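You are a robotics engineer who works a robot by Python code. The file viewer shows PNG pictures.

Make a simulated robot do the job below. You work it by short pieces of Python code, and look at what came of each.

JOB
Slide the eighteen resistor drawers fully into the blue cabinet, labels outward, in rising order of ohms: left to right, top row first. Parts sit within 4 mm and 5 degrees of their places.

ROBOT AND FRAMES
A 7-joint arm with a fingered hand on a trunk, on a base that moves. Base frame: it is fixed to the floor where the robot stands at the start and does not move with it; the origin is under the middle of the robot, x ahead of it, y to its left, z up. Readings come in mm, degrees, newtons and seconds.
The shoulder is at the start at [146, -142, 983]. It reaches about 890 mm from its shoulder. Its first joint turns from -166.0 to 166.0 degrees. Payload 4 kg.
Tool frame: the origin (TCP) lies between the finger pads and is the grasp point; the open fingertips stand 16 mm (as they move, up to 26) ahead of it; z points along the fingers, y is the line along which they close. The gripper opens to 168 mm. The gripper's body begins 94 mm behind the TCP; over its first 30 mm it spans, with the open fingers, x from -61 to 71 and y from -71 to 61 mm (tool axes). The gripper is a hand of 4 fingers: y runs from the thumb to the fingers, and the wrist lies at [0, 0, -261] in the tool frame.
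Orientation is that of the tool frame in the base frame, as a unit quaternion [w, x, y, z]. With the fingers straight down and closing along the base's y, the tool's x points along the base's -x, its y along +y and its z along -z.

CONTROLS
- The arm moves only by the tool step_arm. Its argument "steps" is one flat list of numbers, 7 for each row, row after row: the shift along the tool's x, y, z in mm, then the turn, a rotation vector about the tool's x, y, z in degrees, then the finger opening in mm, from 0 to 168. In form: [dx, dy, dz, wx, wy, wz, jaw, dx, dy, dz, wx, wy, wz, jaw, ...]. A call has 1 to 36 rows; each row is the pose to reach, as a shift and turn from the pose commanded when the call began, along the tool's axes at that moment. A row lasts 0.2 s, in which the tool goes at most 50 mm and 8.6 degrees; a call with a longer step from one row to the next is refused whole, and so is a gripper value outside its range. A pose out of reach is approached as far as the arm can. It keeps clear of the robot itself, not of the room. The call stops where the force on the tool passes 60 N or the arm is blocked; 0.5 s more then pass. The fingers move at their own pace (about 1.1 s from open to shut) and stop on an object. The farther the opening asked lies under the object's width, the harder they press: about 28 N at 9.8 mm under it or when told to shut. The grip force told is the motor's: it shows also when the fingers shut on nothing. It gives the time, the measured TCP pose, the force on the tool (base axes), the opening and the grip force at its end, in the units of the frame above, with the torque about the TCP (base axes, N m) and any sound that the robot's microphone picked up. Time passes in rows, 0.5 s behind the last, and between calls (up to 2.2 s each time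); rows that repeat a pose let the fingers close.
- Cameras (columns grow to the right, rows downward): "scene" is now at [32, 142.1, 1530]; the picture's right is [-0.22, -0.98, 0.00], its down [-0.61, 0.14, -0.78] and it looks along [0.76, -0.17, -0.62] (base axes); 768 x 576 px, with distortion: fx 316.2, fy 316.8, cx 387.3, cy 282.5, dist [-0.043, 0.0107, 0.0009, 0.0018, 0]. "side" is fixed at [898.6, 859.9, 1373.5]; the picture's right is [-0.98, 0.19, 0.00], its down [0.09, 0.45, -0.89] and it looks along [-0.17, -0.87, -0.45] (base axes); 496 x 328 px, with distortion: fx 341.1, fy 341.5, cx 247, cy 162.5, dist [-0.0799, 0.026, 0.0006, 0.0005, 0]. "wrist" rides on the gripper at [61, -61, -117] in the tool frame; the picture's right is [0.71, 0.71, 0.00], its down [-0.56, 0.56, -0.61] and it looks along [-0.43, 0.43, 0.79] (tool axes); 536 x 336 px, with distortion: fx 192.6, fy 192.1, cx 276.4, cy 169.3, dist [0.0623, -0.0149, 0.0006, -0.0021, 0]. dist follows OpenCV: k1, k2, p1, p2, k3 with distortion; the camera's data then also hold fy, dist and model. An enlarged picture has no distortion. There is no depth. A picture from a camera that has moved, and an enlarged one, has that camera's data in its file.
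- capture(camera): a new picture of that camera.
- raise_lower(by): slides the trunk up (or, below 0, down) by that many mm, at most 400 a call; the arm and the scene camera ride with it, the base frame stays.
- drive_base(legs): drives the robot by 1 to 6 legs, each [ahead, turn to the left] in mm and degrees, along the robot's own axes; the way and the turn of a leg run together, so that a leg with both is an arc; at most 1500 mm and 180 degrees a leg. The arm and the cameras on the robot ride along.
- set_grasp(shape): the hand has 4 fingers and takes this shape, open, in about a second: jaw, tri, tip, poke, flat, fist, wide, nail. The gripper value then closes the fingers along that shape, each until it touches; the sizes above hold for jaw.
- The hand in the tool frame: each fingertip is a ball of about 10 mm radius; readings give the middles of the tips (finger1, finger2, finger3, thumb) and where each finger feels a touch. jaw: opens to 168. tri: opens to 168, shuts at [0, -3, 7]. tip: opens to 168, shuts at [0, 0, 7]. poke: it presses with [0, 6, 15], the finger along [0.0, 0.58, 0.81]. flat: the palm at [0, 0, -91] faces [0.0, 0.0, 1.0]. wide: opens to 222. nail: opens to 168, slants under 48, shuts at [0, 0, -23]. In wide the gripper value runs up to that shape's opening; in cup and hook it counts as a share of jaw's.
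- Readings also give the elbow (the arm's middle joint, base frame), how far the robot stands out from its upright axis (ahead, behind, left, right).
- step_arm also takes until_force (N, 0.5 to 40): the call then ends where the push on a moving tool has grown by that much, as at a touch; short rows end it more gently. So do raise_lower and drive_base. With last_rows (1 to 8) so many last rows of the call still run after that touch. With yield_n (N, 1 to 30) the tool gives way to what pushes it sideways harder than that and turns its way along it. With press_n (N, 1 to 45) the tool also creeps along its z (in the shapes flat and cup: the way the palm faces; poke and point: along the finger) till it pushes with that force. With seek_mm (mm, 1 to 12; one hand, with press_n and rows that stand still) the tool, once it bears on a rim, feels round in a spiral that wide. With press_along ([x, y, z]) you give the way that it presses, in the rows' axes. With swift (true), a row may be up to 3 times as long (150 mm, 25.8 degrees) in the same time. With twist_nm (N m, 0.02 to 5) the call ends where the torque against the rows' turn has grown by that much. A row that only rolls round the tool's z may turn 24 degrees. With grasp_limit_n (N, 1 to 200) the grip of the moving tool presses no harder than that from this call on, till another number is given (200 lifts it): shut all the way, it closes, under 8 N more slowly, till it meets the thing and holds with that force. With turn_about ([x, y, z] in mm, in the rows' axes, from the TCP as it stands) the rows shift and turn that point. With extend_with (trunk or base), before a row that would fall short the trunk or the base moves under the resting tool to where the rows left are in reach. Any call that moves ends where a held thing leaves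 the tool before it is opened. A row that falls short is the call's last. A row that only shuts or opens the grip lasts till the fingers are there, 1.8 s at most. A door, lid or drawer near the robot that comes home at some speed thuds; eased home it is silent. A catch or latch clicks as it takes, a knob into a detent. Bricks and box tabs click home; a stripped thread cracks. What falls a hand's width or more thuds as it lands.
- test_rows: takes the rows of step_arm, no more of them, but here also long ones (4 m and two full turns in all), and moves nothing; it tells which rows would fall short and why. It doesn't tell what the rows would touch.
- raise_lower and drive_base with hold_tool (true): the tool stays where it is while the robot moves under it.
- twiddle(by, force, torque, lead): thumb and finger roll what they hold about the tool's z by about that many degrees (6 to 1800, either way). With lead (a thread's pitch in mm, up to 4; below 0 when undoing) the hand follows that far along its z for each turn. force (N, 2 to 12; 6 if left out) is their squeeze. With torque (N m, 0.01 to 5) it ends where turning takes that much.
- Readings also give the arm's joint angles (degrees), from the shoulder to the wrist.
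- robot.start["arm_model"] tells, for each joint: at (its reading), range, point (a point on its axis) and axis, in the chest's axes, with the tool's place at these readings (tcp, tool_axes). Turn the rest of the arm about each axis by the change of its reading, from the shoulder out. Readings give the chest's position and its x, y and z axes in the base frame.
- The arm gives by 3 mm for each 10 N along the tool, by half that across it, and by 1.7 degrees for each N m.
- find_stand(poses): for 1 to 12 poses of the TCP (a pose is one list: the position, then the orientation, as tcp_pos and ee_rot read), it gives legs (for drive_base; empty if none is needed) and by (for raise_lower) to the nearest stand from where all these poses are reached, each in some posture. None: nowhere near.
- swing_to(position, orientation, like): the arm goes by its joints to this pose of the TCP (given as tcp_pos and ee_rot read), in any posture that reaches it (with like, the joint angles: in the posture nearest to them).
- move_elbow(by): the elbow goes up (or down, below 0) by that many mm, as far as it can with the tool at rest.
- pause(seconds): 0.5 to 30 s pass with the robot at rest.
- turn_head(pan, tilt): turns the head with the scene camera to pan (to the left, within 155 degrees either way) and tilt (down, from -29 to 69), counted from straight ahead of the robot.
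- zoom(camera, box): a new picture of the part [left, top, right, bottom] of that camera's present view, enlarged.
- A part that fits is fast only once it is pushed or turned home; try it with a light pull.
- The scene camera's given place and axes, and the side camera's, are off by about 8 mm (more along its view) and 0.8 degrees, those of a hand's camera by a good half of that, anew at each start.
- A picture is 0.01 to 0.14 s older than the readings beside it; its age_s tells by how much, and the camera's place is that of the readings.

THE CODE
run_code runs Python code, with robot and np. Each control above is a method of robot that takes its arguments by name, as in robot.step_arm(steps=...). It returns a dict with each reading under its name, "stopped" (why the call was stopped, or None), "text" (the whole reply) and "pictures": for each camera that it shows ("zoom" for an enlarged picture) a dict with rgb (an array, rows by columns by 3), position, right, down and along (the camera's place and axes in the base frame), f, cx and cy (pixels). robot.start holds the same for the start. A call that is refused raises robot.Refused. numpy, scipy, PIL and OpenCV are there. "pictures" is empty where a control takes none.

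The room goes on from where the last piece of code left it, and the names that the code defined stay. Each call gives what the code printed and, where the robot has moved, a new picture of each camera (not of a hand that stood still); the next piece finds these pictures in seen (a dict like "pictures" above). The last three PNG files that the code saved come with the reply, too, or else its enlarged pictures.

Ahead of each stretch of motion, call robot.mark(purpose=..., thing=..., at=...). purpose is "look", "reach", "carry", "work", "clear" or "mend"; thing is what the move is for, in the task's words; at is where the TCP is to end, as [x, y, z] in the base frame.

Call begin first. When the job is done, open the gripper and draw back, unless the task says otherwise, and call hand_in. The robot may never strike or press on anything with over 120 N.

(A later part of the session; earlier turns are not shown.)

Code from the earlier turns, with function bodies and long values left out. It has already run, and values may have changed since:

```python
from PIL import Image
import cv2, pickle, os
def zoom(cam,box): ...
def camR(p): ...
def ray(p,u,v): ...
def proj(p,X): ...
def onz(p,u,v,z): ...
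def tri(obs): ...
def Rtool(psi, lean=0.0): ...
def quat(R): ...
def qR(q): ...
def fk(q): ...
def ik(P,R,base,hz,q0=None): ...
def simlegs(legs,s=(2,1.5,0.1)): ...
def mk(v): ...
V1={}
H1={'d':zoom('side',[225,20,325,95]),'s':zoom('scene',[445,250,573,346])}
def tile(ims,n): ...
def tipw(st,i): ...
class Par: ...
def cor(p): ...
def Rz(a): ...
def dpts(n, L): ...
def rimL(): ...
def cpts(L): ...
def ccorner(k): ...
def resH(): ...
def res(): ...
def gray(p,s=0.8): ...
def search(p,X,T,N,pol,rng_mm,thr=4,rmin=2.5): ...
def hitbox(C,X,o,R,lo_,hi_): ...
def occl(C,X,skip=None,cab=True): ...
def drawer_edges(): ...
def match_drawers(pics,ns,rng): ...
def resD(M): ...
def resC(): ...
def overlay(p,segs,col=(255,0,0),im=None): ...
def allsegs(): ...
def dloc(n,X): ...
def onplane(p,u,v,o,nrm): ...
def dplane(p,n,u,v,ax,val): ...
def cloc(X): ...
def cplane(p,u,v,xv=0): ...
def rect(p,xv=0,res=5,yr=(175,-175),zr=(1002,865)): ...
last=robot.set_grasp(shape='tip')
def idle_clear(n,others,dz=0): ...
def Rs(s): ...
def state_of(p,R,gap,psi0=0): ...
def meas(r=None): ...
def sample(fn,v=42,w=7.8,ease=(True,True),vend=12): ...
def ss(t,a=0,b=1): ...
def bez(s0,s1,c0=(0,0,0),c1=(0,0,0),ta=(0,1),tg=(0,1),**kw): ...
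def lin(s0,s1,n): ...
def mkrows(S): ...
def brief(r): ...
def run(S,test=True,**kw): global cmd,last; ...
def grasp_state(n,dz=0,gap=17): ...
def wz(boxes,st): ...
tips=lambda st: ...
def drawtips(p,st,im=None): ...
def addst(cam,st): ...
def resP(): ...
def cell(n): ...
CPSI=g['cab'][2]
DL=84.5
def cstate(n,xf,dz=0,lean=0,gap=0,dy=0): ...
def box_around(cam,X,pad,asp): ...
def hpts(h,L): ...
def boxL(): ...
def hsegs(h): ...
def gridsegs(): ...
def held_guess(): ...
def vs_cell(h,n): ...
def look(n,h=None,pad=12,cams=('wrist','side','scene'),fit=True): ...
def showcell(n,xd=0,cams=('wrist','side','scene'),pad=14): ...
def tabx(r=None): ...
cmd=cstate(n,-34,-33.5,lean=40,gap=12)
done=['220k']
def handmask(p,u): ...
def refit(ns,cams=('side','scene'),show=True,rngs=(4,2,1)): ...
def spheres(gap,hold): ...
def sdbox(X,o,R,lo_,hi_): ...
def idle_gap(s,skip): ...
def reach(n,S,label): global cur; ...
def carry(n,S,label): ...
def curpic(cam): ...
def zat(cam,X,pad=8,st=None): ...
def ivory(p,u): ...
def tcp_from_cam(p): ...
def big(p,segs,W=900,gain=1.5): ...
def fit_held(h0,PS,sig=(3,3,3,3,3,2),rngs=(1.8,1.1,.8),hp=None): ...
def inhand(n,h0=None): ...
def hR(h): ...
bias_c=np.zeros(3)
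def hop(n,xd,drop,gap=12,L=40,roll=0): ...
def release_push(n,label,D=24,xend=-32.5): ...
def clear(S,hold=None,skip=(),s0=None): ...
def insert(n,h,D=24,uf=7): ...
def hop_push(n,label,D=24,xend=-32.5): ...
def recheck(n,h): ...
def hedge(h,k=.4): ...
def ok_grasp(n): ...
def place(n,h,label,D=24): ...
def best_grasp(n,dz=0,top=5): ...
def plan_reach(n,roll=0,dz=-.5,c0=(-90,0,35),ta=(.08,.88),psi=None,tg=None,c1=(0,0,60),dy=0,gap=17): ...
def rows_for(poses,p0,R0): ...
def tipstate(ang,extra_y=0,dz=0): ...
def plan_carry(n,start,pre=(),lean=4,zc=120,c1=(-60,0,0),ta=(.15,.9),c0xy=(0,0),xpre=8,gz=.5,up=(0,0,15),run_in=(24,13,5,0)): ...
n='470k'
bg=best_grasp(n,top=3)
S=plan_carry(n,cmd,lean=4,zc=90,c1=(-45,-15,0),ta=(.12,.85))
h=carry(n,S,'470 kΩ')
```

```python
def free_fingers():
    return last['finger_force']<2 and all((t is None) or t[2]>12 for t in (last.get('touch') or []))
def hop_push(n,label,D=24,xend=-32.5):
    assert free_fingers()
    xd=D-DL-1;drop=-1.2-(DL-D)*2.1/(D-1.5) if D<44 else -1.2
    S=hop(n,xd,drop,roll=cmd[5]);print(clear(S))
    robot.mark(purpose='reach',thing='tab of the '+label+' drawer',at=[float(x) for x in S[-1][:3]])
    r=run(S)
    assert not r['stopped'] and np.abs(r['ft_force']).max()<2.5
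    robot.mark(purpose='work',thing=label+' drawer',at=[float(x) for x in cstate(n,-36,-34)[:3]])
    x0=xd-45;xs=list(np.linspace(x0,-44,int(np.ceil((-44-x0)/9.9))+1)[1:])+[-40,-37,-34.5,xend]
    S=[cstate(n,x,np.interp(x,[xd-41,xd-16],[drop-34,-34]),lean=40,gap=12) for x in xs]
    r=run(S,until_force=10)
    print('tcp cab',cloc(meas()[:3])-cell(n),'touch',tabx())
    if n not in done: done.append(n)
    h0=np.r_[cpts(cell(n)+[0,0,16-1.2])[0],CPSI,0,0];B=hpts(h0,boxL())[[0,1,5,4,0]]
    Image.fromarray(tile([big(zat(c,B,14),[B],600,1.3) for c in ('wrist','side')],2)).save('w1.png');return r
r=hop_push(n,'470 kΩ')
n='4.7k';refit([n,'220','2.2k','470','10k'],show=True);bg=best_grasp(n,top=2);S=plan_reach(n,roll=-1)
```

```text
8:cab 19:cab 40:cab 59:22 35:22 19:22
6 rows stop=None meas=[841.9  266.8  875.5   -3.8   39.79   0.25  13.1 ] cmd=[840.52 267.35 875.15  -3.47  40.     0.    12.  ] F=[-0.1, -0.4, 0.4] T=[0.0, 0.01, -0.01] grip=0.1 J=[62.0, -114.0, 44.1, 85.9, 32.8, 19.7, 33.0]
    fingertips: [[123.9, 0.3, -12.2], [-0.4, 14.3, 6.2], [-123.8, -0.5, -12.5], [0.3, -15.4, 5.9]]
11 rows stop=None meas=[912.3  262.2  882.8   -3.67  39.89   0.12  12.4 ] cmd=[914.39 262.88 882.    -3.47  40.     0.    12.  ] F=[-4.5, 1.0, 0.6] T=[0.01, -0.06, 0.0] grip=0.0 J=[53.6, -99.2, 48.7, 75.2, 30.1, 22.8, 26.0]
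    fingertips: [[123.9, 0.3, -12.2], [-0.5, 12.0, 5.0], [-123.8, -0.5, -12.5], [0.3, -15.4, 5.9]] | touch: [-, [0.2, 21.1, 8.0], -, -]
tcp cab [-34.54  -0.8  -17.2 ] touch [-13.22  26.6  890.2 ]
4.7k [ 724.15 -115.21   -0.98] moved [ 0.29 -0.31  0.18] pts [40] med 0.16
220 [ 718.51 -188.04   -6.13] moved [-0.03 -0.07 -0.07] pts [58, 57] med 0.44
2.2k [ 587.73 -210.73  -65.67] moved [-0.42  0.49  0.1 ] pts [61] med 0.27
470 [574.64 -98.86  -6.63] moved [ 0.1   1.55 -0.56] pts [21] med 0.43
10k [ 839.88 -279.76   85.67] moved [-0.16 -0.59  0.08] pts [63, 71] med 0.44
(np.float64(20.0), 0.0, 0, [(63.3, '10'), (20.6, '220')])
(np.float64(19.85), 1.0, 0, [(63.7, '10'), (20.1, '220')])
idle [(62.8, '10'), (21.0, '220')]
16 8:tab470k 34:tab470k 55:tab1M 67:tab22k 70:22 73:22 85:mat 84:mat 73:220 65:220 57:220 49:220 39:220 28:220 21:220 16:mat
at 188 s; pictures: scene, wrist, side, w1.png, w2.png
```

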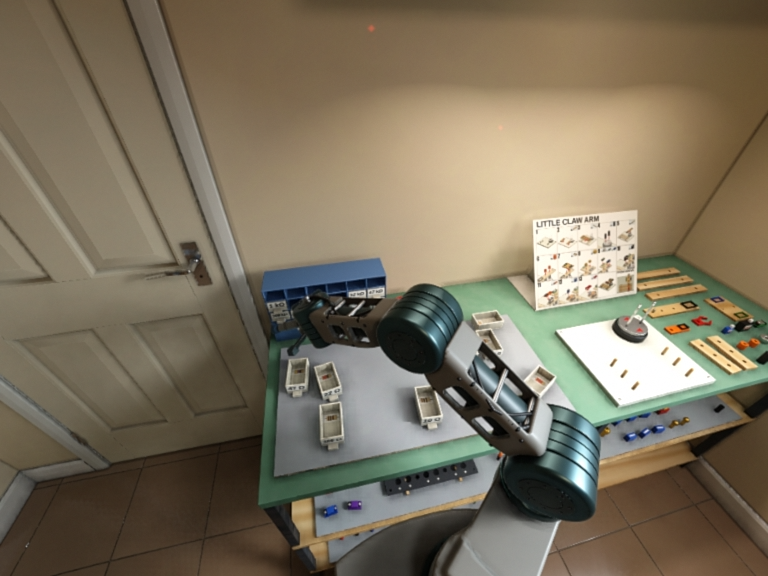

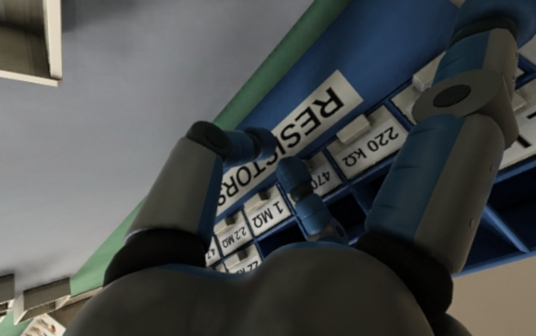

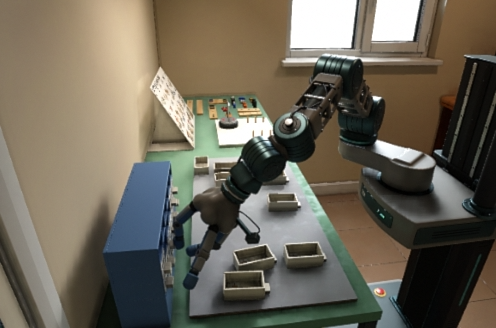

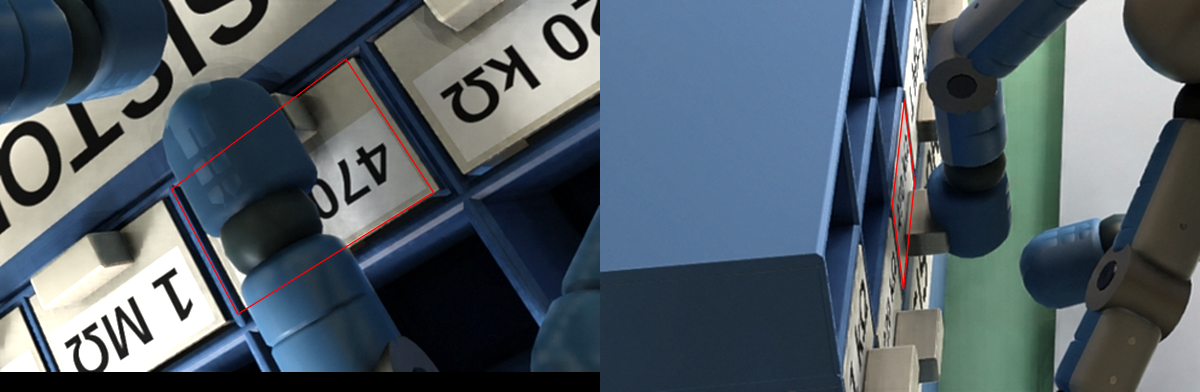

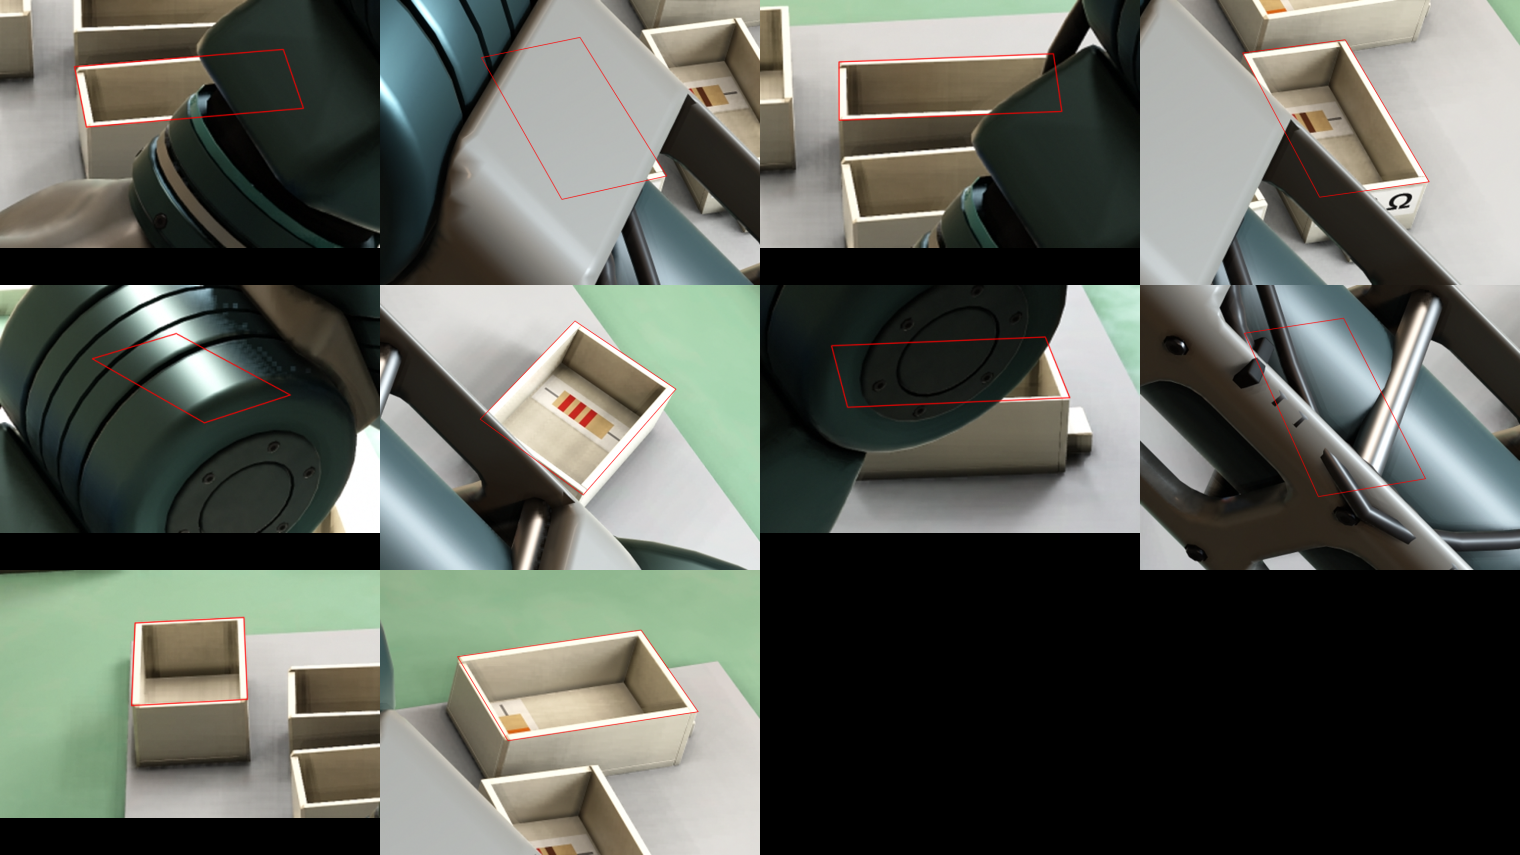

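```python
fitinfo={}
def inhand(n,h0=None):
    m=meas();R=Rs(m)
    if h0 is None:
        t=last.get('touch') or [None]*4
        c=np.mean([t[1],t[3]],0) if t[1] and t[3] else np.array([0,0,5.])
        h0=np.r_[m[:3]+R@[0,c[1]-1.5,c[2]-7.8],m[3],4-m[4],0]
    B=hpts(h0,boxL());PS=[zat(c,B,12) for c in ('wrist','side','scene')];C=[]
    for dy,dz,dp in [(0,0,0),(0,2.5,0),(0,-2.5,0),(2.5,0,0),(-2.5,0,0),(0,0,2),(0,0,-2),(2,2,0),(-2,-2,0)]:
        C.append(fit_held(h0+[0,dy,dz,0,dp,0],PS,rngs=(2,1.2,.8),hp=h0))
    C.sort(key=lambda c:-sum(c[1]));h,cnt=C[0];w=h[6:];h=h[:6];fitinfo.update(cnt=cnt,w=w)
    print('fit',cnt,vs_cell(h,n),'in tool',R.T@(h[:3]-m[:3]),'wrist off',w)
    Image.fromarray(tile([big(p,hsegs(h+np.r_[w*(p['cam']=='wrist'),0,0,0]),600,1.2) for p in PS],3)).save('w1.png');return h
def grab(f,W):
    im=np.array(Image.open(f));os.remove(f);return cv2.resize(im,(W,int(W*im.shape[0]/im.shape[1])),interpolation=cv2.INTER_AREA)
def cycle(n,label,S,D=24,**kw):
    global h
    reach(n,S,label);ok_grasp(n);a=grab('w0.png',330)
    S=plan_carry(n,cmd,**kw);h=carry(n,S,label);c=fitinfo['cnt']
    assert c[0]>38 and c[1]>28 and sum(c)>95 and np.abs(fitinfo['w']).max()<3 and last['finger_gap']<4 and np.abs(vs_cell(h,n)[0][1:]).max()<7,'check the fit'
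    b=grab('w1.png',1080)
    place(n,h,label,D=D);os.remove('w0.png');d=grab('w1.png',720)
    Image.fromarray(tile([b,tile([a,d[:,:360],d[:,360:]],3)],1)).save('w1.png')
cycle(n,'4.7 kΩ',S,zc=110,c1=(-45,-20,0))
n='2.2k';bg=best_grasp(n,top=1);S=plan_reach(n,c0=(-110,0,20));print(robot.test_rows(steps=mkrows(S))['text'])
```

```text
16 rows stop=None meas=[ 725.5  -116.5   837.6    -0.97   -0.32   -0.81   16.  ] cmd=[ 725.65 -115.24  837.69   -0.98    0.     -1.     17.  ] F=[0.2, 0.3, 0.1] T=[0.02, -0.02, 0.01] grip=0.0 J=[84.6, -79.0, 38.3, 88.7, 1.5, 53.3, -8.8]
    fingertips: [[123.9, 0.3, -12.2], [-0.7, 16.8, 6.7], [-123.8, -0.5, -12.5], [0.0, -16.6, 5.8]]
tcp in drawer frame [ 1.37 -1.27 -0.59] yaw 0.004807473987460176
18 17:220 21:220 11:220 35:220 56:220 77:220 96:10 79:tab47k 71:tab47k 64:tab47k 56:tab22k 49:tab22k 50:cab 40:cab 30:cab 19:cab 11:cab 6:cab
18 rows stop=None meas=[853.7  265.4  951.8   -3.3    3.59  -0.87   0.8 ] cmd=[854.5  266.51 951.67  -3.47   4.    -1.     0.  ] F=[0.1, 0.7, -0.3] T=[0.01, 0.0, 0.04] grip=28.1 J=[34.8, -70.5, 43.6, 56.6, 12.7, 77.1, 23.7]
    fingertips: [[97.5, -0.1, 5.0], [0.5, 7.2, 5.4], [-97.2, 0.1, 5.4], [0.0, -7.4, 5.0]] | touch: [-, [0.5, 1.3, 4.3], -, [0.3, -2.0, 5.1]]
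err [-0.73 -1.15  0.13]
fit [52, 41, 27] (array([-9.57,  1.53, -2.53]), array([-94.  ,   2.08,   0.96]), array([-0.36,  2.36, -0.35])) in tool [ 3.29  0.08 -2.86] wrist off [-0.43 -0.61 -0.7 ]
7 rows stop=None meas=[887.3  262.   947.1   -3.13   9.43  -0.56  12.1 ] cmd=[886.66 261.96 946.67  -3.13   9.67  -0.68  12.  ] F=[-1.2, 0.2, -0.1] T=[0.0, 0.02, 0.01] grip=0.0 J=[34.5, -70.1, 44.8, 55.8, 18.6, 71.1, 17.8]
    fingertips: [[117.9, 0.1, -7.3], [-0.1, 15.2, 6.0], [-119.5, -0.2, -7.7], [-0.1, -15.1, 6.2]]
tcp cab [-59.48  -2.51   9.43]
10:cab 27:cab 47:cab 66:cab 72:22 54:22
6 rows stop=None meas=[839.9  267.8  912.7   -3.82  39.61   0.08  13.1 ] cmd=[840.52 267.35 912.82  -3.47  40.    -0.    12.  ] F=[0.1, -0.1, -0.3] T=[-0.01, 0.0, 0.01] grip=0.0 J=[56.7, -109.8, 37.1, 89.4, 34.0, 23.2, 31.5]
    fingertips: [[124.3, 0.6, -11.7], [-0.1, 15.2, 6.0], [-123.5, 0.1, -11.8], [-0.1, -15.1, 6.2]]
11 rows stop=None meas=[911.8  262.   921.    -3.72  39.64   0.05  11.5 ] cmd=[914.39 262.88 919.67  -3.47  40.     0.    12.  ] F=[-3.5, -0.1, 0.9] T=[-0.01, -0.06, 0.05] grip=0.2 J=[50.7, -96.5, 43.0, 76.9, 31.1, 26.7, 24.0]
    fingertips: [[124.3, 0.6, -11.7], [0.0, 12.6, 5.3], [-123.5, 0.1, -11.8], [-0.1, -15.1, 6.2]] | touch: [-, [-0.2, 21.4, 9.2], -, -]
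tcp cab [-35.03  -1.03 -16.67] touch [-12.68  25.93 927.57]
(np.float64(20.0), 0.0, 0, [(23.8, '220'), (99, '')])
idle [(23.6, '220'), (99, '')]
19 8:tab4.7k 38:tab4.7k 74:22 88:22 90:22 91:22 80:10 73:10 67:10 70:10 60:470 53:470 47:470 48:470 47:220 35:220 24:220 16:220 12:220
every row is in reach
fingertips at the last pose, as now bent (base frame): [[700.0, -161.0, 850.0], [592.0, -222.0, 834.0], [474.0, -262.0, 851.0], [581.0, -198.0, 833.0]]
at 204 s; pictures: scene, wrist, side, w1.png
```

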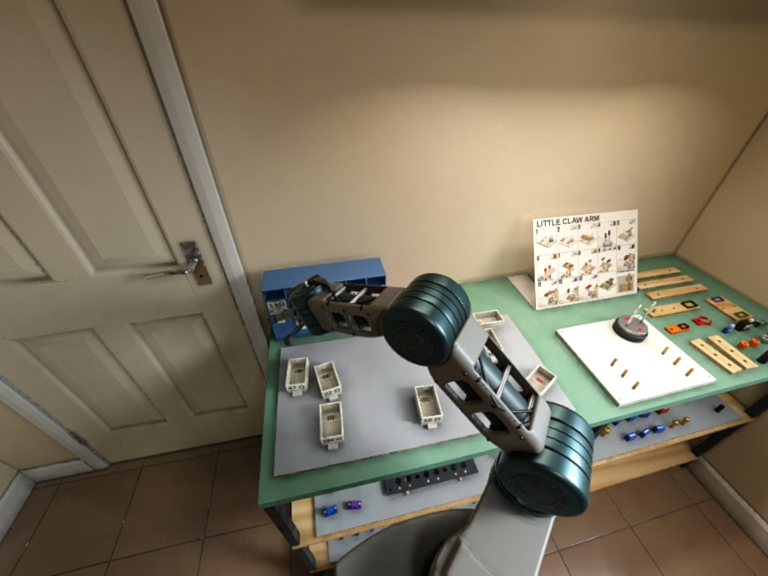

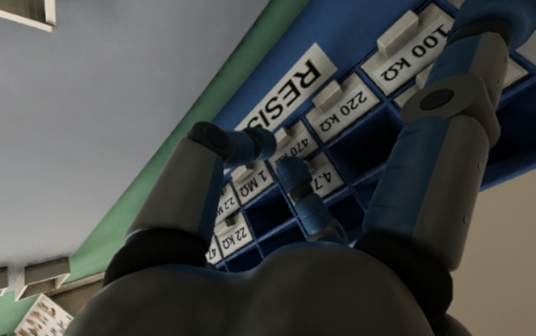

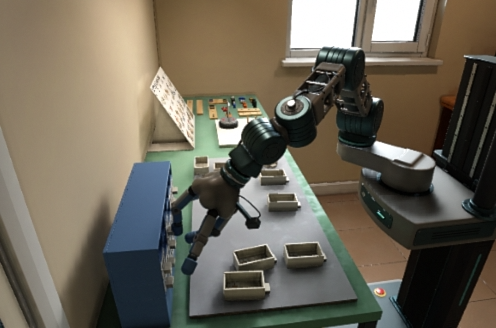

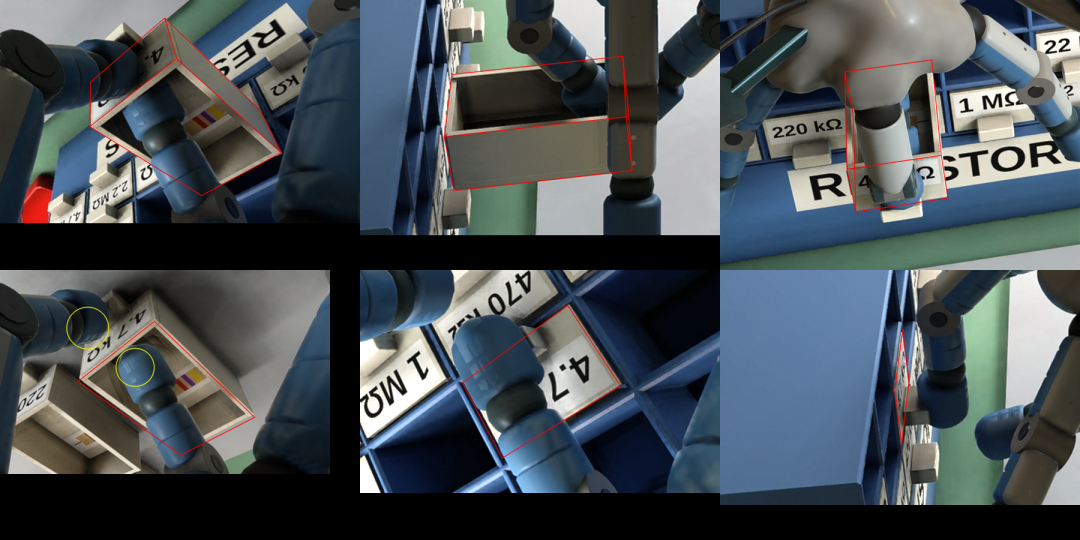

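```python
cycle(n,'2.2 kΩ',S,zc=130,c1=(-50,-25,0),lean=5)
n='10k';refit([n],show=False);bg=best_grasp(n,top=1);S=plan_reach(n,c0=(-130,0,20),ta=(.1,.92),c1=(-25,0,70));print(robot.test_rows(steps=mkrows(S))['text'])
print('tray',[onz(cor(V1['f']),u,v,815).round() for u,v in [(326,10),(385,92),(587,32)]],'poster',[onz(cor(H1['s']),u,v,800).round() for u,v in [(364,168),(520,348),(760,316)]])
```

```text
19 rows stop=None meas=[ 586.5  -211.9   839.5   -65.63   -0.25   -0.06   17.2 ] cmd=[ 588.35 -212.09  837.69  -65.67    0.      0.     17.  ] F=[0.2, 0.2, -1.0] T=[-0.04, -0.01, -0.06] grip=0.1 J=[103.8, -80.3, 29.1, 104.1, -0.2, 47.1, 39.4]
    fingertips: [[124.3, 0.6, -11.7], [0.7, 18.6, 7.0], [-123.5, 0.1, -11.8], [-0.1, -17.2, 6.2]]
tcp in drawer frame [ 0.56 -1.61  1.31] yaw 0.04693660093701624
22 12:220 16:220 30:220 46:470 46:470 56:470 65:470 73:470 79:10 81:10 84:10 90:10 100:22 87:tab22k 73:tab4.7k 54:tab4.7k 42:tab4.7k 30:tab4.7k 26:tab4.7k 19:cab 11:cab 6:cab
22 rows stop=None meas=[858.8  322.9  952.1   -3.73   4.7   -0.01   0.4 ] cmd=[857.85 321.8  951.67  -3.47   5.     0.     0.  ] F=[-0.3, 0.7, -0.1] T=[0.02, 0.06, -0.05] grip=27.8 J=[26.5, -66.4, 45.5, 52.9, 14.5, 77.7, 26.3]
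    fingertips: [[97.5, 0.4, 4.6], [-0.2, 7.0, 6.3], [-96.9, 0.4, 5.6], [-0.1, -8.4, 5.4]] | touch: [-, [-0.2, 0.6, 6.3], -, [-0.1, -2.8, 5.1]]
err [0.89 1.15 0.43]
fit [53, 40, 19] (array([-8.25,  1.99, -0.87]), array([-92.75,   2.54,  -1.21]), array([-0.38, -0.23, -0.28])) in tool [ 1.46 -1.17 -0.45] wrist off [ 0.62  1.69 -1.34]
7 rows stop=None meas=[889.1  316.8  949.1   -3.26   7.71   0.14  10.4 ] cmd=[889.21 317.72 948.86  -3.11   8.08   0.26  12.  ] F=[0.3, 0.4, 0.8] T=[-0.01, -0.01, 0.0] grip=0.1 J=[23.2, -61.5, 46.6, 51.8, 17.9, 74.7, 21.0]
    fingertips: [[118.8, 0.0, -7.8], [-0.2, 14.8, 6.5], [-118.2, 0.4, -8.3], [0.4, -15.6, 6.0]]
tcp cab [-61.    -3.11  11.43]
10:cab 27:cab 47:cab 66:cab 70:47 52:47
6 rows stop=None meas=[843.4  323.3  913.2   -3.8   39.68   0.51  12.3 ] cmd=[843.87 322.65 912.82  -3.47  40.     0.    12.  ] F=[-0.5, -1.0, -0.6] T=[0.0, -0.01, -0.05] grip=0.1 J=[47.0, -105.5, 40.5, 83.7, 37.7, 26.8, 33.0]
    fingertips: [[124.7, 0.3, -11.2], [-0.2, 14.8, 6.5], [-125.0, -0.4, -12.9], [0.0, -14.2, 6.2]]
11 rows stop=None meas=[917.2  319.7  920.3   -3.73  39.68   0.31  12.8 ] cmd=[917.74 318.18 919.67  -3.47  40.     0.    12.  ] F=[-3.9, 0.5, 0.6] T=[-0.02, -0.06, -0.01] grip=0.1 J=[39.4, -90.4, 45.3, 73.4, 34.6, 28.9, 25.6]
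    fingertips: [[124.7, 0.3, -11.2], [-0.8, 11.3, 3.8], [-125.0, -0.4, -12.9], [0.0, -14.2, 6.2]] | touch: [-, [0.3, 22.7, 6.2], -, -]
tcp cab [-33.13   1.49 -17.37] touch [-11.7   84.38 930.02]
10k [ 839.91 -279.8    85.62] moved [ 0.03 -0.04 -0.05] pts [59, 72] med 0.53
(np.float64(20.0), 0.0, 0, [(55.8, '220'), (99, '')])
idle [(55.7, '220'), (99, '')]
20 8:tab2.2k 35:tab2.2k 50:tab4.7k 52:tab47k 54:tab47k 66:cab 72:tab47k 76:cab 83:cab 98:mat 90:220 66:220 56:220 52:220 51:220 50:220 46:mat 33:mat 23:mat 16:mat
every row is in reach
fingertips at the last pose, as now bent (base frame): [[715.0, -268.0, 850.0], [840.0, -267.0, 834.0], [963.0, -288.0, 850.0], [838.0, -293.0, 831.0]]
tray [array([1022.,   28.,  815.]), array([950.,  16., 815.]), array([ 965., -107.,  815.])] poster [array([1049., -447.,  800.]), array([ 874., -437.,  800.]), array([ 860., -591.,  800.])]
at 222 s; pictures: scene, wrist, side, w1.png
```

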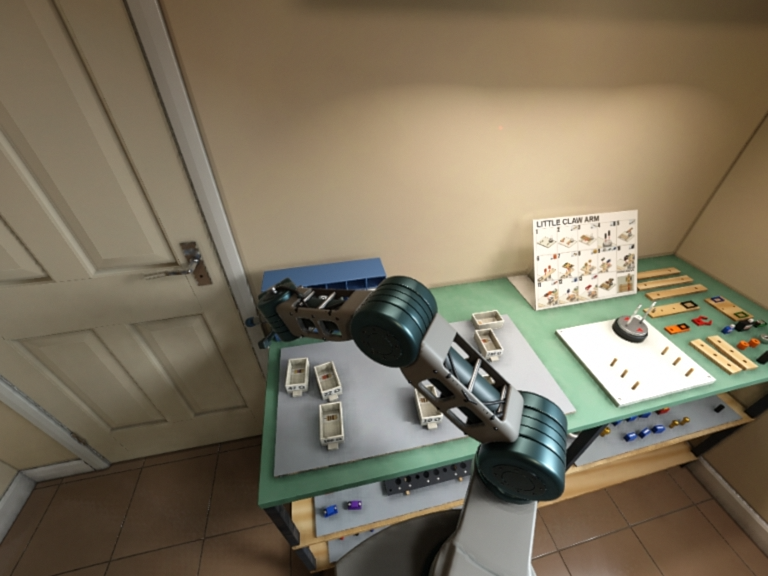

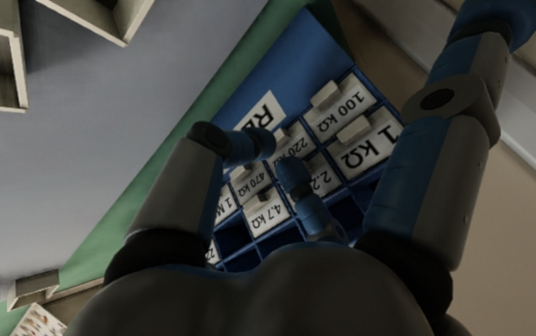

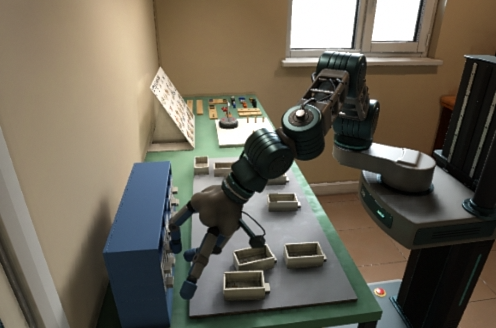

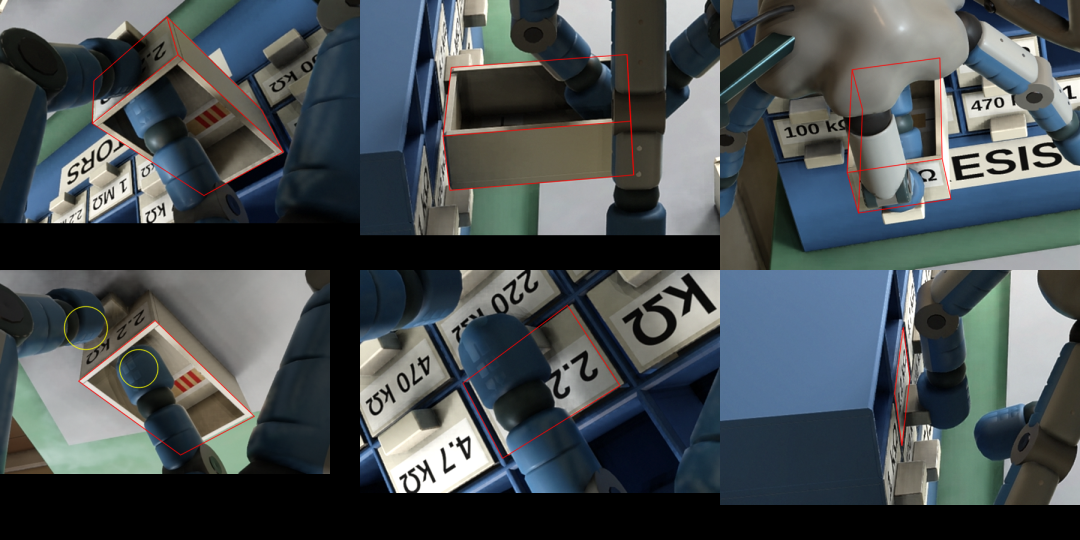

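```python
reach(n,S,'10 kΩ')
```

```text
20 rows stop=None meas=[ 837.   -276.4   838.9    85.64   -0.13    0.34   16.  ] cmd=[ 840.02 -278.3   837.69   85.62    0.      0.     17.  ] F=[0.7, -0.7, 0.1] T=[0.03, 0.0, 0.02] grip=0.1 J=[63.8, -38.5, 81.8, 7.9, -12.5, 90.7, -101.3]
    fingertips: [[124.1, 0.4, -13.2], [0.3, 17.8, 6.8], [-125.0, -0.4, -12.9], [-0.4, -16.7, 6.2]]
tcp in drawer frame [3.17 3.16 0.71] yaw 0.027665411830668063
at 227 s; pictures: scene, wrist, side, w1.png
```

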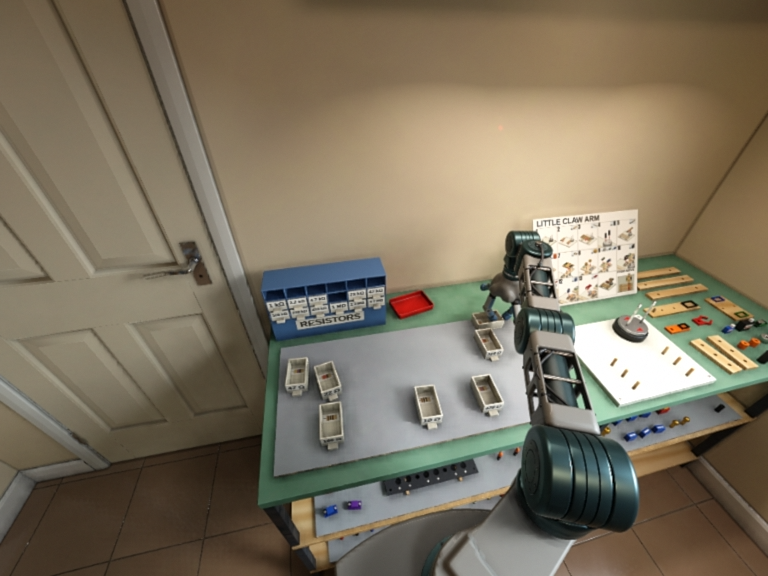

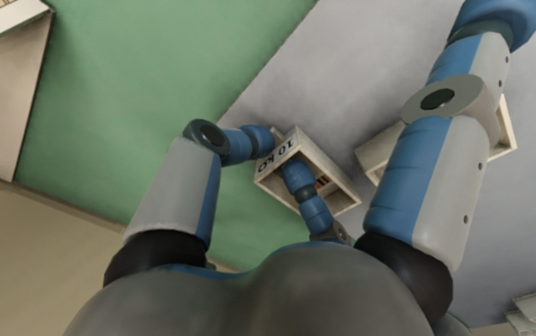

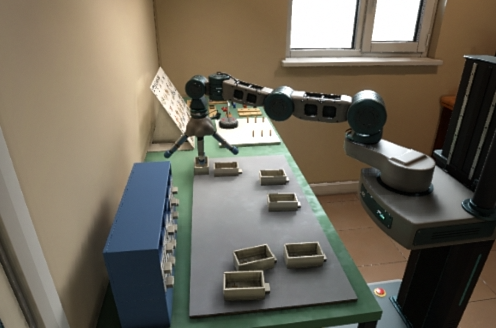

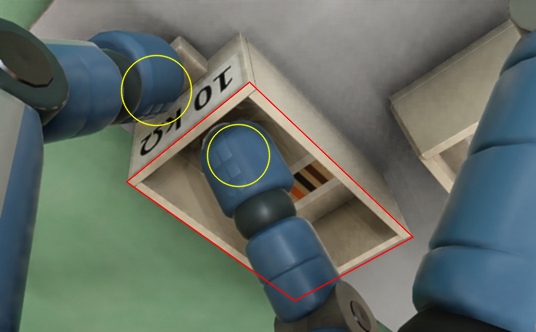

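```python
def finish(n,label,D=24,**kw):
    global h,bias_c
    ok_grasp(n);a=grab('w0.png',330)
    bias_c=-.7*dloc(n,meas()[:3])[1]*Rz(CPSI)[:,1]
    S=plan_carry(n,cmd,**kw);h=carry(n,S,label);c=fitinfo['cnt']
    assert c[0]>38 and c[1]>28 and sum(c)>95 and np.abs(fitinfo['w']).max()<3 and last['finger_gap']<4 and np.abs(vs_cell(h,n)[0][1:]).max()<7,'check the fit'
    b=grab('w1.png',1080)
    place(n,h,label,D=D);os.remove('w0.png');d=grab('w1.png',720)
    Image.fromarray(tile([b,tile([a,d[:,:360],d[:,360:]],3)],1)).save('w1.png')
finish(n,'10 kΩ',up=(-3,1,15),zc=100,c0xy=(-45,20),c1=(-50,-25,0),lean=4.5,ta=(.15,.85))
```

```text
21 18:220 15:220 7:220 16:220 34:220 46:220 57:220 79:220 99:10 81:cab 64:cab 50:tab47k 38:tab47k 36:tab47k 36:tab47k 34:tab22k 29:tab22k 25:tab4.7k 18:tab4.7k 11:cab 6:cab
21 rows stop=None meas=[851.7  215.3  952.8   -3.66   4.61   0.39   1.5 ] cmd=[851.28 213.41 951.67  -3.47   4.5    0.     0.  ] F=[-0.7, -0.1, -0.2] T=[-0.01, -0.01, -0.02] grip=27.8 J=[52.7, -84.5, 49.5, 45.6, 13.7, 80.6, 19.0]
    fingertips: [[98.1, 0.5, 4.8], [0.2, 7.0, 5.7], [-97.3, 0.4, 5.0], [0.7, -8.0, 4.8]] | touch: [-, [0.4, 1.2, 4.9], -, [0.0, -2.1, 4.9]]
err [0.31 1.91 1.13]
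fit [53, 43, 39] (array([-8.18,  1.23,  4.35]), array([-92.62,   1.66,   1.05]), array([-0.3 , -2.24, -0.15])) in tool [-2.41 -0.88 -2.  ] wrist off [-0.06  0.39 -1.04]
7 rows stop=None meas=[884.7  210.8  948.3   -3.09   5.27   0.22  13.2 ] cmd=[883.12 210.54 946.91  -3.18   5.56   0.15  12.  ] F=[-0.4, 0.4, 0.2] T=[-0.03, 0.01, 0.04] grip=0.0 J=[45.5, -75.5, 51.7, 42.8, 16.1, 80.6, 14.1]
    fingertips: [[119.0, -0.1, -7.8], [0.5, 15.2, 5.8], [-117.5, 0.1, -7.1], [-0.1, -15.1, 5.3]]
tcp cab [-58.98   1.62  10.63]
8:cab 27:cab 47:cab 66:cab 78:cab 63:22
6 rows stop=None meas=[836.   211.5  913.9   -3.8   39.79   0.25  11.3 ] cmd=[837.17 212.05 912.82  -3.47  40.     0.    12.  ] F=[-0.4, 0.4, 0.6] T=[0.02, -0.03, 0.01] grip=0.0 J=[80.8, -124.1, 41.4, 81.6, 28.8, 23.1, 24.4]
    fingertips: [[124.1, 0.5, -13.2], [-0.5, 14.7, 6.9], [-123.4, 0.1, -12.5], [-0.1, -15.1, 5.3]]
11 rows stop=None meas=[910.5  208.4  920.1   -3.93  39.68   0.38  12.9 ] cmd=[911.04 207.58 919.67  -3.47  40.     0.    12.  ] F=[-4.8, -0.3, 2.1] T=[-0.02, -0.11, -0.02] grip=0.0 J=[67.1, -106.2, 45.6, 71.7, 27.2, 27.2, 19.5]
    fingertips: [[124.1, 0.5, -13.2], [-0.3, 11.4, 4.0], [-123.4, 0.1, -12.5], [-0.1, -15.1, 5.3]] | touch: [-, [-0.1, 21.2, 6.3], -, -]
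tcp cab [-33.08   0.79 -17.57] touch [-12.75 -27.58 928.79]
at 241 s; pictures: scene, wrist, side, w1.png
```

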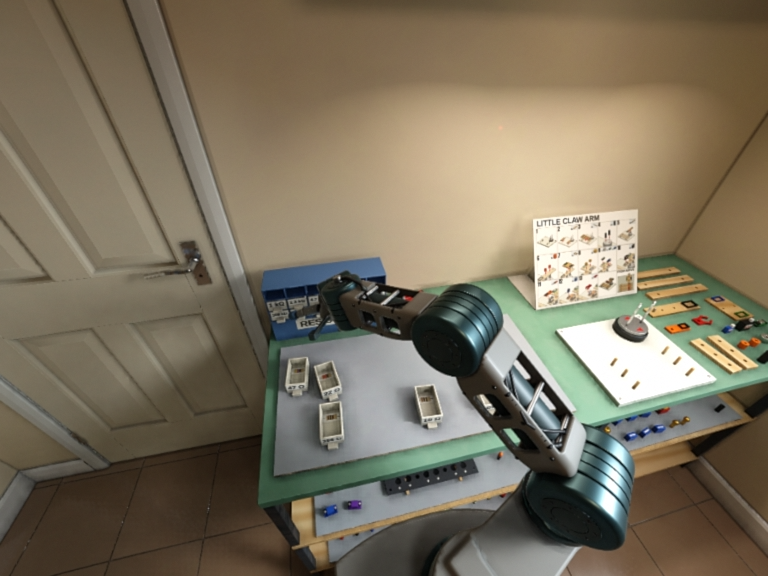

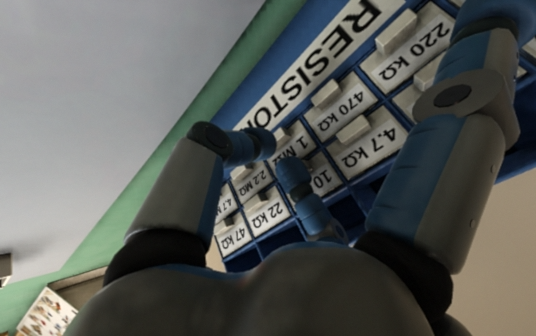

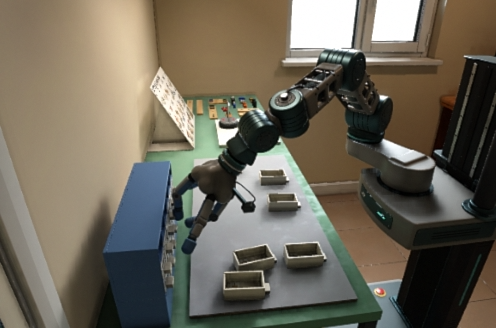

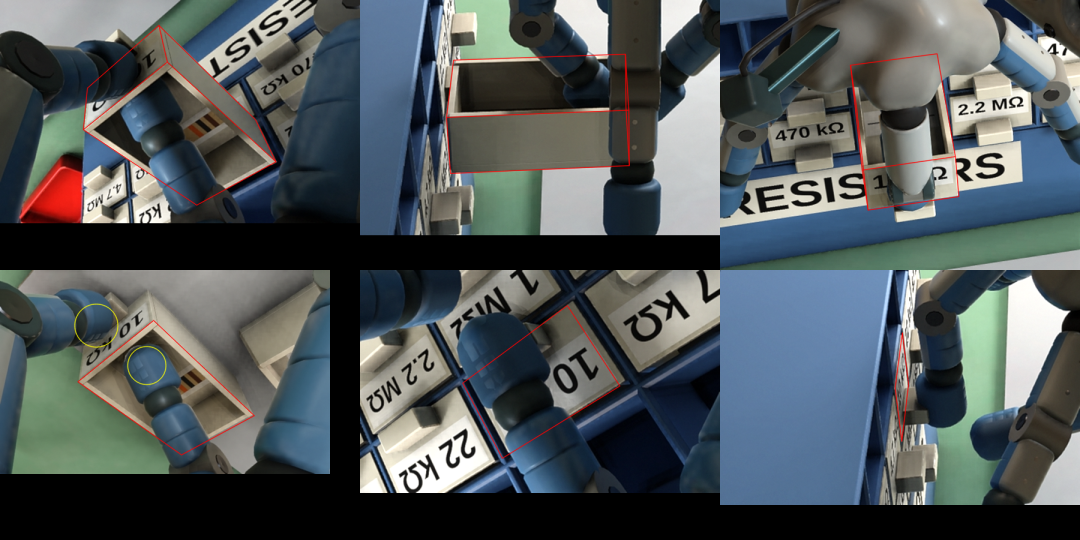

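```python
n='100';refit([n],show=False);bg=best_grasp(n,top=1);S=plan_reach(n,c0=(-110,0,15))
reach(n,S,'100 Ω');finish(n,'100 Ω',D=30,zc=130,c1=(-60,0,-5),lean=4)
```

```text
100 [602.27 283.77  -6.21] moved [ 0.3  -0.17 -0.02] pts [80, 64] med 0.38
(np.float64(20.0), 0.0, 0, [(99, ''), (81.8, '10')])
idle [(99, ''), (81.7, '10')]
13 8:tab10k 40:tab10k 70:22 67:22 65:22 67:22 71:22 76:mat 62:mat 46:mat 33:mat 23:mat 16:mat
13 rows stop=None meas=[605.1  283.7  839.3   -6.16  -0.17   0.15  16.4 ] cmd=[603.77 283.61 837.69  -6.21   0.     0.    17.  ] F=[-0.3, 0.2, 0.4] T=[0.0, 0.01, 0.0] grip=0.0 J=[64.1, -117.8, 31.8, 99.7, -0.2, 48.5, 57.1]
    fingertips: [[124.1, 0.5, -13.2], [-0.2, 17.0, 6.8], [-123.4, 0.1, -12.5], [-0.9, -17.9, 6.8]]
tcp in drawer frame [2.82 0.23 1.11] yaw 0.049553452859973035
14 29:22 29:22 28:22 34:22 61:22 86:22 102:22 95:tab10k 66:tab10k 46:cab 30:cab 19:cab 11:cab 6:cab
14 rows stop=None meas=[851.8  210.9  991.8   -3.49   3.49   0.03   0.  ] cmd=[851.16 211.37 989.33  -3.47   4.     0.     0.  ] F=[0.5, 0.2, 0.3] T=[0.0, 0.04, -0.04] grip=28.3 J=[40.6, -70.9, 38.4, 57.3, 11.9, 81.2, 19.1]
    fingertips: [[98.1, 0.8, 4.4], [0.1, 6.8, 6.4], [-96.5, 0.2, 5.4], [0.1, -7.9, 5.3]] | touch: [-, [-0.1, 0.9, 5.0], -, [-0.3, -2.8, 5.9]]
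err [ 0.67 -0.43  2.47]
fit [52, 40, 49] (array([-9.93, -0.49, -1.8 ]), array([-94.34,  -0.34,   2.13]), array([-0.1 ,  2.67, -0.2 ])) in tool [-0.02 -1.66 -1.75] wrist off [ 0.81 -0.62 -0.51]
8 rows stop=None meas=[891.1  208.5  986.2   -3.51   9.25   0.12  12.2 ] cmd=[889.84 209.14 985.13  -3.38   9.31   0.19  12.  ] F=[-0.2, 0.0, 1.0] T=[-0.02, -0.02, -0.01] grip=0.0 J=[37.2, -66.9, 39.7, 56.7, 17.2, 74.9, 13.3]
    fingertips: [[114.9, 0.1, -4.0], [0.2, 14.8, 7.5], [-119.5, 0.6, -9.0], [-0.6, -14.9, 6.3]]
tcp cab [-52.45  -0.29  10.87]
24:cab 36:cab 51:cab 66:cab 74:cab 69:tab10k
6 rows stop=None meas=[843.6  209.6  951.5   -3.8   39.79   0.25  12.3 ] cmd=[843.16 211.69 952.12  -3.47  40.     0.    12.  ] F=[-1.6, -0.1, 0.8] T=[0.03, 0.0, -0.05] grip=0.1 J=[63.5, -109.2, 29.2, 93.4, 30.4, 24.0, 25.5]
    fingertips: [[124.3, 0.1, -13.4], [0.2, 14.8, 7.5], [-123.7, 0.2, -13.6], [-0.6, -14.9, 6.3]]
10 rows stop=None meas=[909.6  207.9  958.1   -3.76  39.71   0.15  12.3 ] cmd=[911.04 207.58 957.33  -3.47  40.     0.    12.  ] F=[-3.7, -0.5, 0.5] T=[-0.01, -0.03, 0.02] grip=0.0 J=[55.8, -95.8, 35.0, 82.4, 27.9, 27.4, 19.9]
    fingertips: [[124.3, 0.1, -13.4], [0.9, 11.5, 5.1], [-123.7, 0.2, -13.6], [-0.6, -14.9, 6.3]] | touch: [-, [-0.1, 22.2, 7.1], -, -]
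tcp cab [-33.95   0.23 -17.23] touch [-12.34 -28.1  966.82]
at 255 s; pictures: scene, wrist, side, w1.png
```

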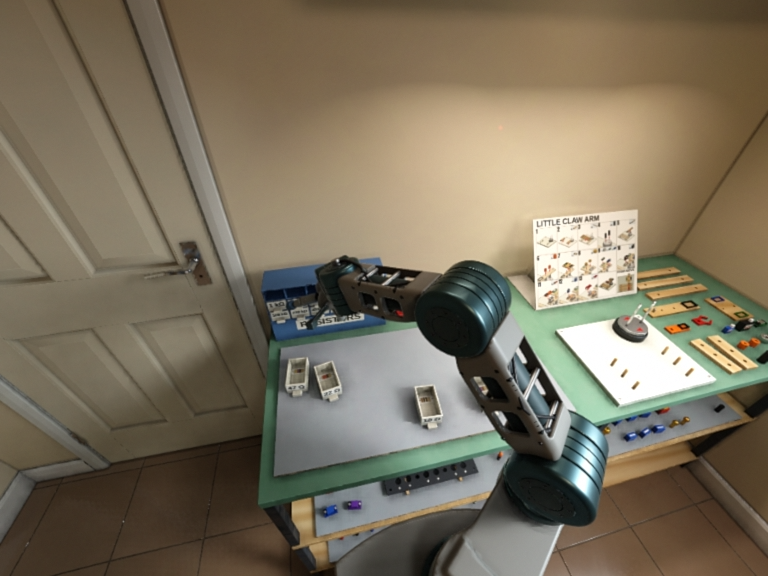

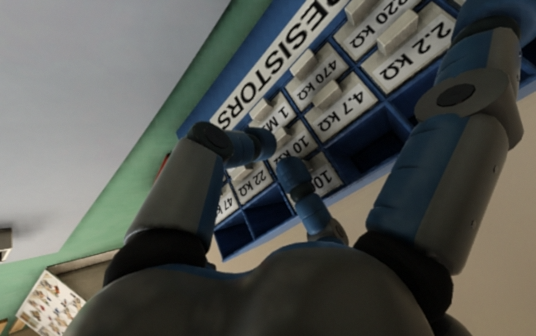

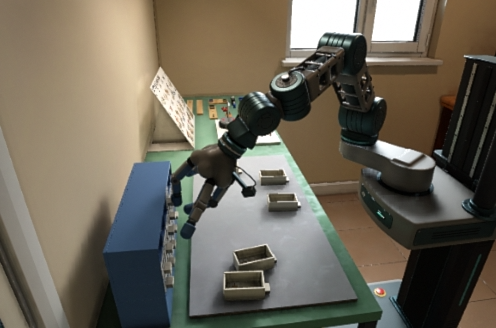

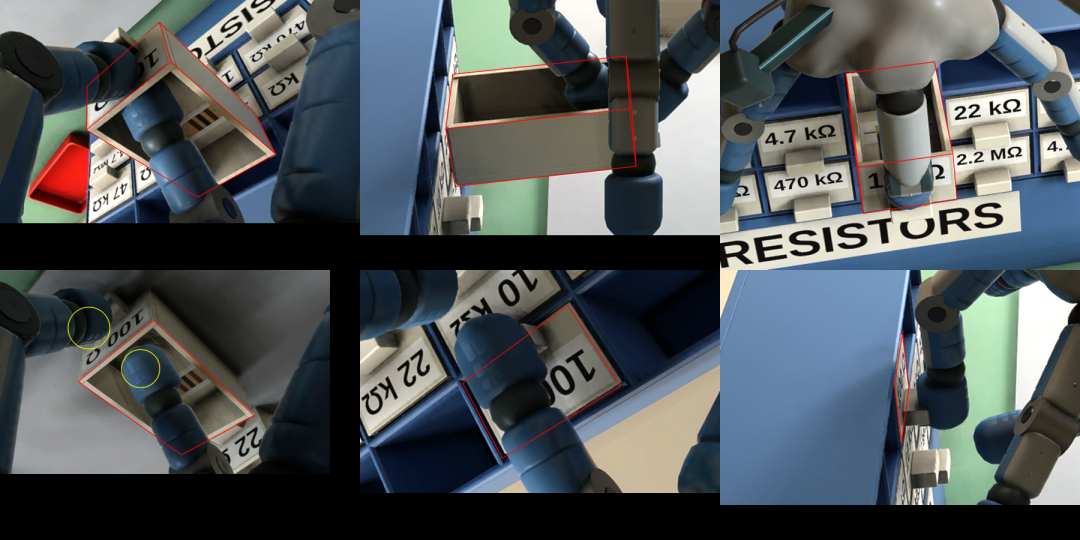

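```python
n='22';refit([n],show=False);bg=best_grasp(n,top=1);S=plan_reach(n,dz=-1,c0=(-90,0,5),c1=(0,0,50))
reach(n,S,'22 Ω');finish(n,'22 Ω',D=30,zc=100,c1=(-40,0,-10),lean=4.5)
```

```text
22 [720.94 266.26   6.56] moved [-0.04  0.05  0.01] pts [80, 80] med 0.53
(np.float64(20.0), 0.0, 0, [(52.8, '47'), (99, '')])
idle [(52.7, '47'), (99, '')]
11 8:tab100 40:tab100 73:tab100 96:47 84:47 73:47 62:mat 46:mat 33:mat 23:mat 16:mat
11 rows stop=None meas=[721.9  265.5  839.1    6.49  -0.4    0.1   17.1 ] cmd=[722.44 266.43 837.19   6.56   0.     0.    17.  ] F=[-0.2, 0.0, -0.8] T=[-0.02, 0.0, -0.01] grip=0.0 J=[51.8, -94.0, 39.0, 87.3, -0.4, 54.0, 33.0]
    fingertips: [[124.3, 0.1, -13.4], [0.2, 17.7, 7.3], [-123.7, 0.2, -13.6], [-0.4, -17.9, 6.2]]
tcp in drawer frame [ 0.86 -0.87  0.91] yaw -0.0709629914945662
12 18:47 18:47 18:47 29:47 59:47 74:tab4.7k 57:tab2.2k 44:cab 30:cab 19:cab 11:cab 6:cab
12 rows stop=None meas=[859.7  321.8  991.1   -3.49   4.13   0.21   0.8 ] cmd=[857.81 321.2  989.33  -3.47   4.5    0.     0.  ] F=[0.0, 0.0, -0.7] T=[0.0, 0.03, 0.04] grip=27.6 J=[19.5, -58.2, 40.4, 53.9, 17.8, 82.0, 21.5]
    fingertips: [[98.3, -0.3, 5.3], [0.3, 7.6, 5.5], [-101.3, 0.7, 4.1], [0.3, -7.3, 5.4]] | touch: [-, [-0.2, 2.1, 5.3], -, [0.7, -0.4, 5.8]]
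err [1.85 0.71 1.77]
fit [53, 45, 22] (array([-7.81, -1.09, -2.18]), array([-92.2 ,  -0.95,   2.04]), array([-0.08,  2.87, -0.26])) in tool [-0.98 -0.59 -2.3 ] wrist off [ 0.87  0.93 -0.83]
8 rows stop=None meas=[895.9  320.6  987.1   -3.19   9.49   0.18  12.  ] cmd=[894.37 320.12 984.74  -3.41  10.01   0.25  12.  ] F=[-1.1, 0.6, 0.5] T=[-0.01, 0.0, 0.01] grip=0.1 J=[14.8, -52.8, 40.9, 54.5, 23.8, 75.8, 14.8]
    fingertips: [[115.7, -0.6, -5.5], [0.6, 14.7, 6.2], [-116.8, -0.2, -7.3], [0.0, -14.8, 6.2]]
tcp cab [-54.44   1.1   11.77]
25:cab 36:cab 51:cab 66:cab 74:cab 69:tab2.2k
6 rows stop=None meas=[851.   321.3  953.9   -4.    39.78   0.33  14.  ] cmd=[849.86 322.29 952.12  -3.47  40.     0.    12.  ] F=[0.4, -0.6, -0.2] T=[-0.03, 0.02, -0.02] grip=0.1 J=[36.0, -94.6, 30.9, 91.2, 38.6, 28.4, 31.7]
    fingertips: [[123.6, -0.1, -12.9], [-1.2, 16.2, 5.8], [-124.1, 0.0, -12.7], [0.1, -16.0, 6.3]]
10 rows stop=None meas=[916.9  317.7  958.    -3.73  39.68   0.31  12.  ] cmd=[917.74 318.18 957.33  -3.47  40.     0.    12.  ] F=[-5.0, 0.7, 0.7] T=[-0.02, -0.06, -0.01] grip=0.1 J=[30.9, -81.6, 36.1, 81.0, 35.0, 30.1, 24.6]
    fingertips: [[123.6, -0.1, -12.9], [-0.7, 10.9, 4.7], [-124.1, 0.0, -12.7], [0.1, -16.0, 6.3]] | touch: [-, [-0.2, 20.7, 6.8], -, -]
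tcp cab [-33.31  -0.53 -17.33] touch [-13.03  81.88 965.98]
at 270 s; pictures: scene, wrist, side, w1.png
```

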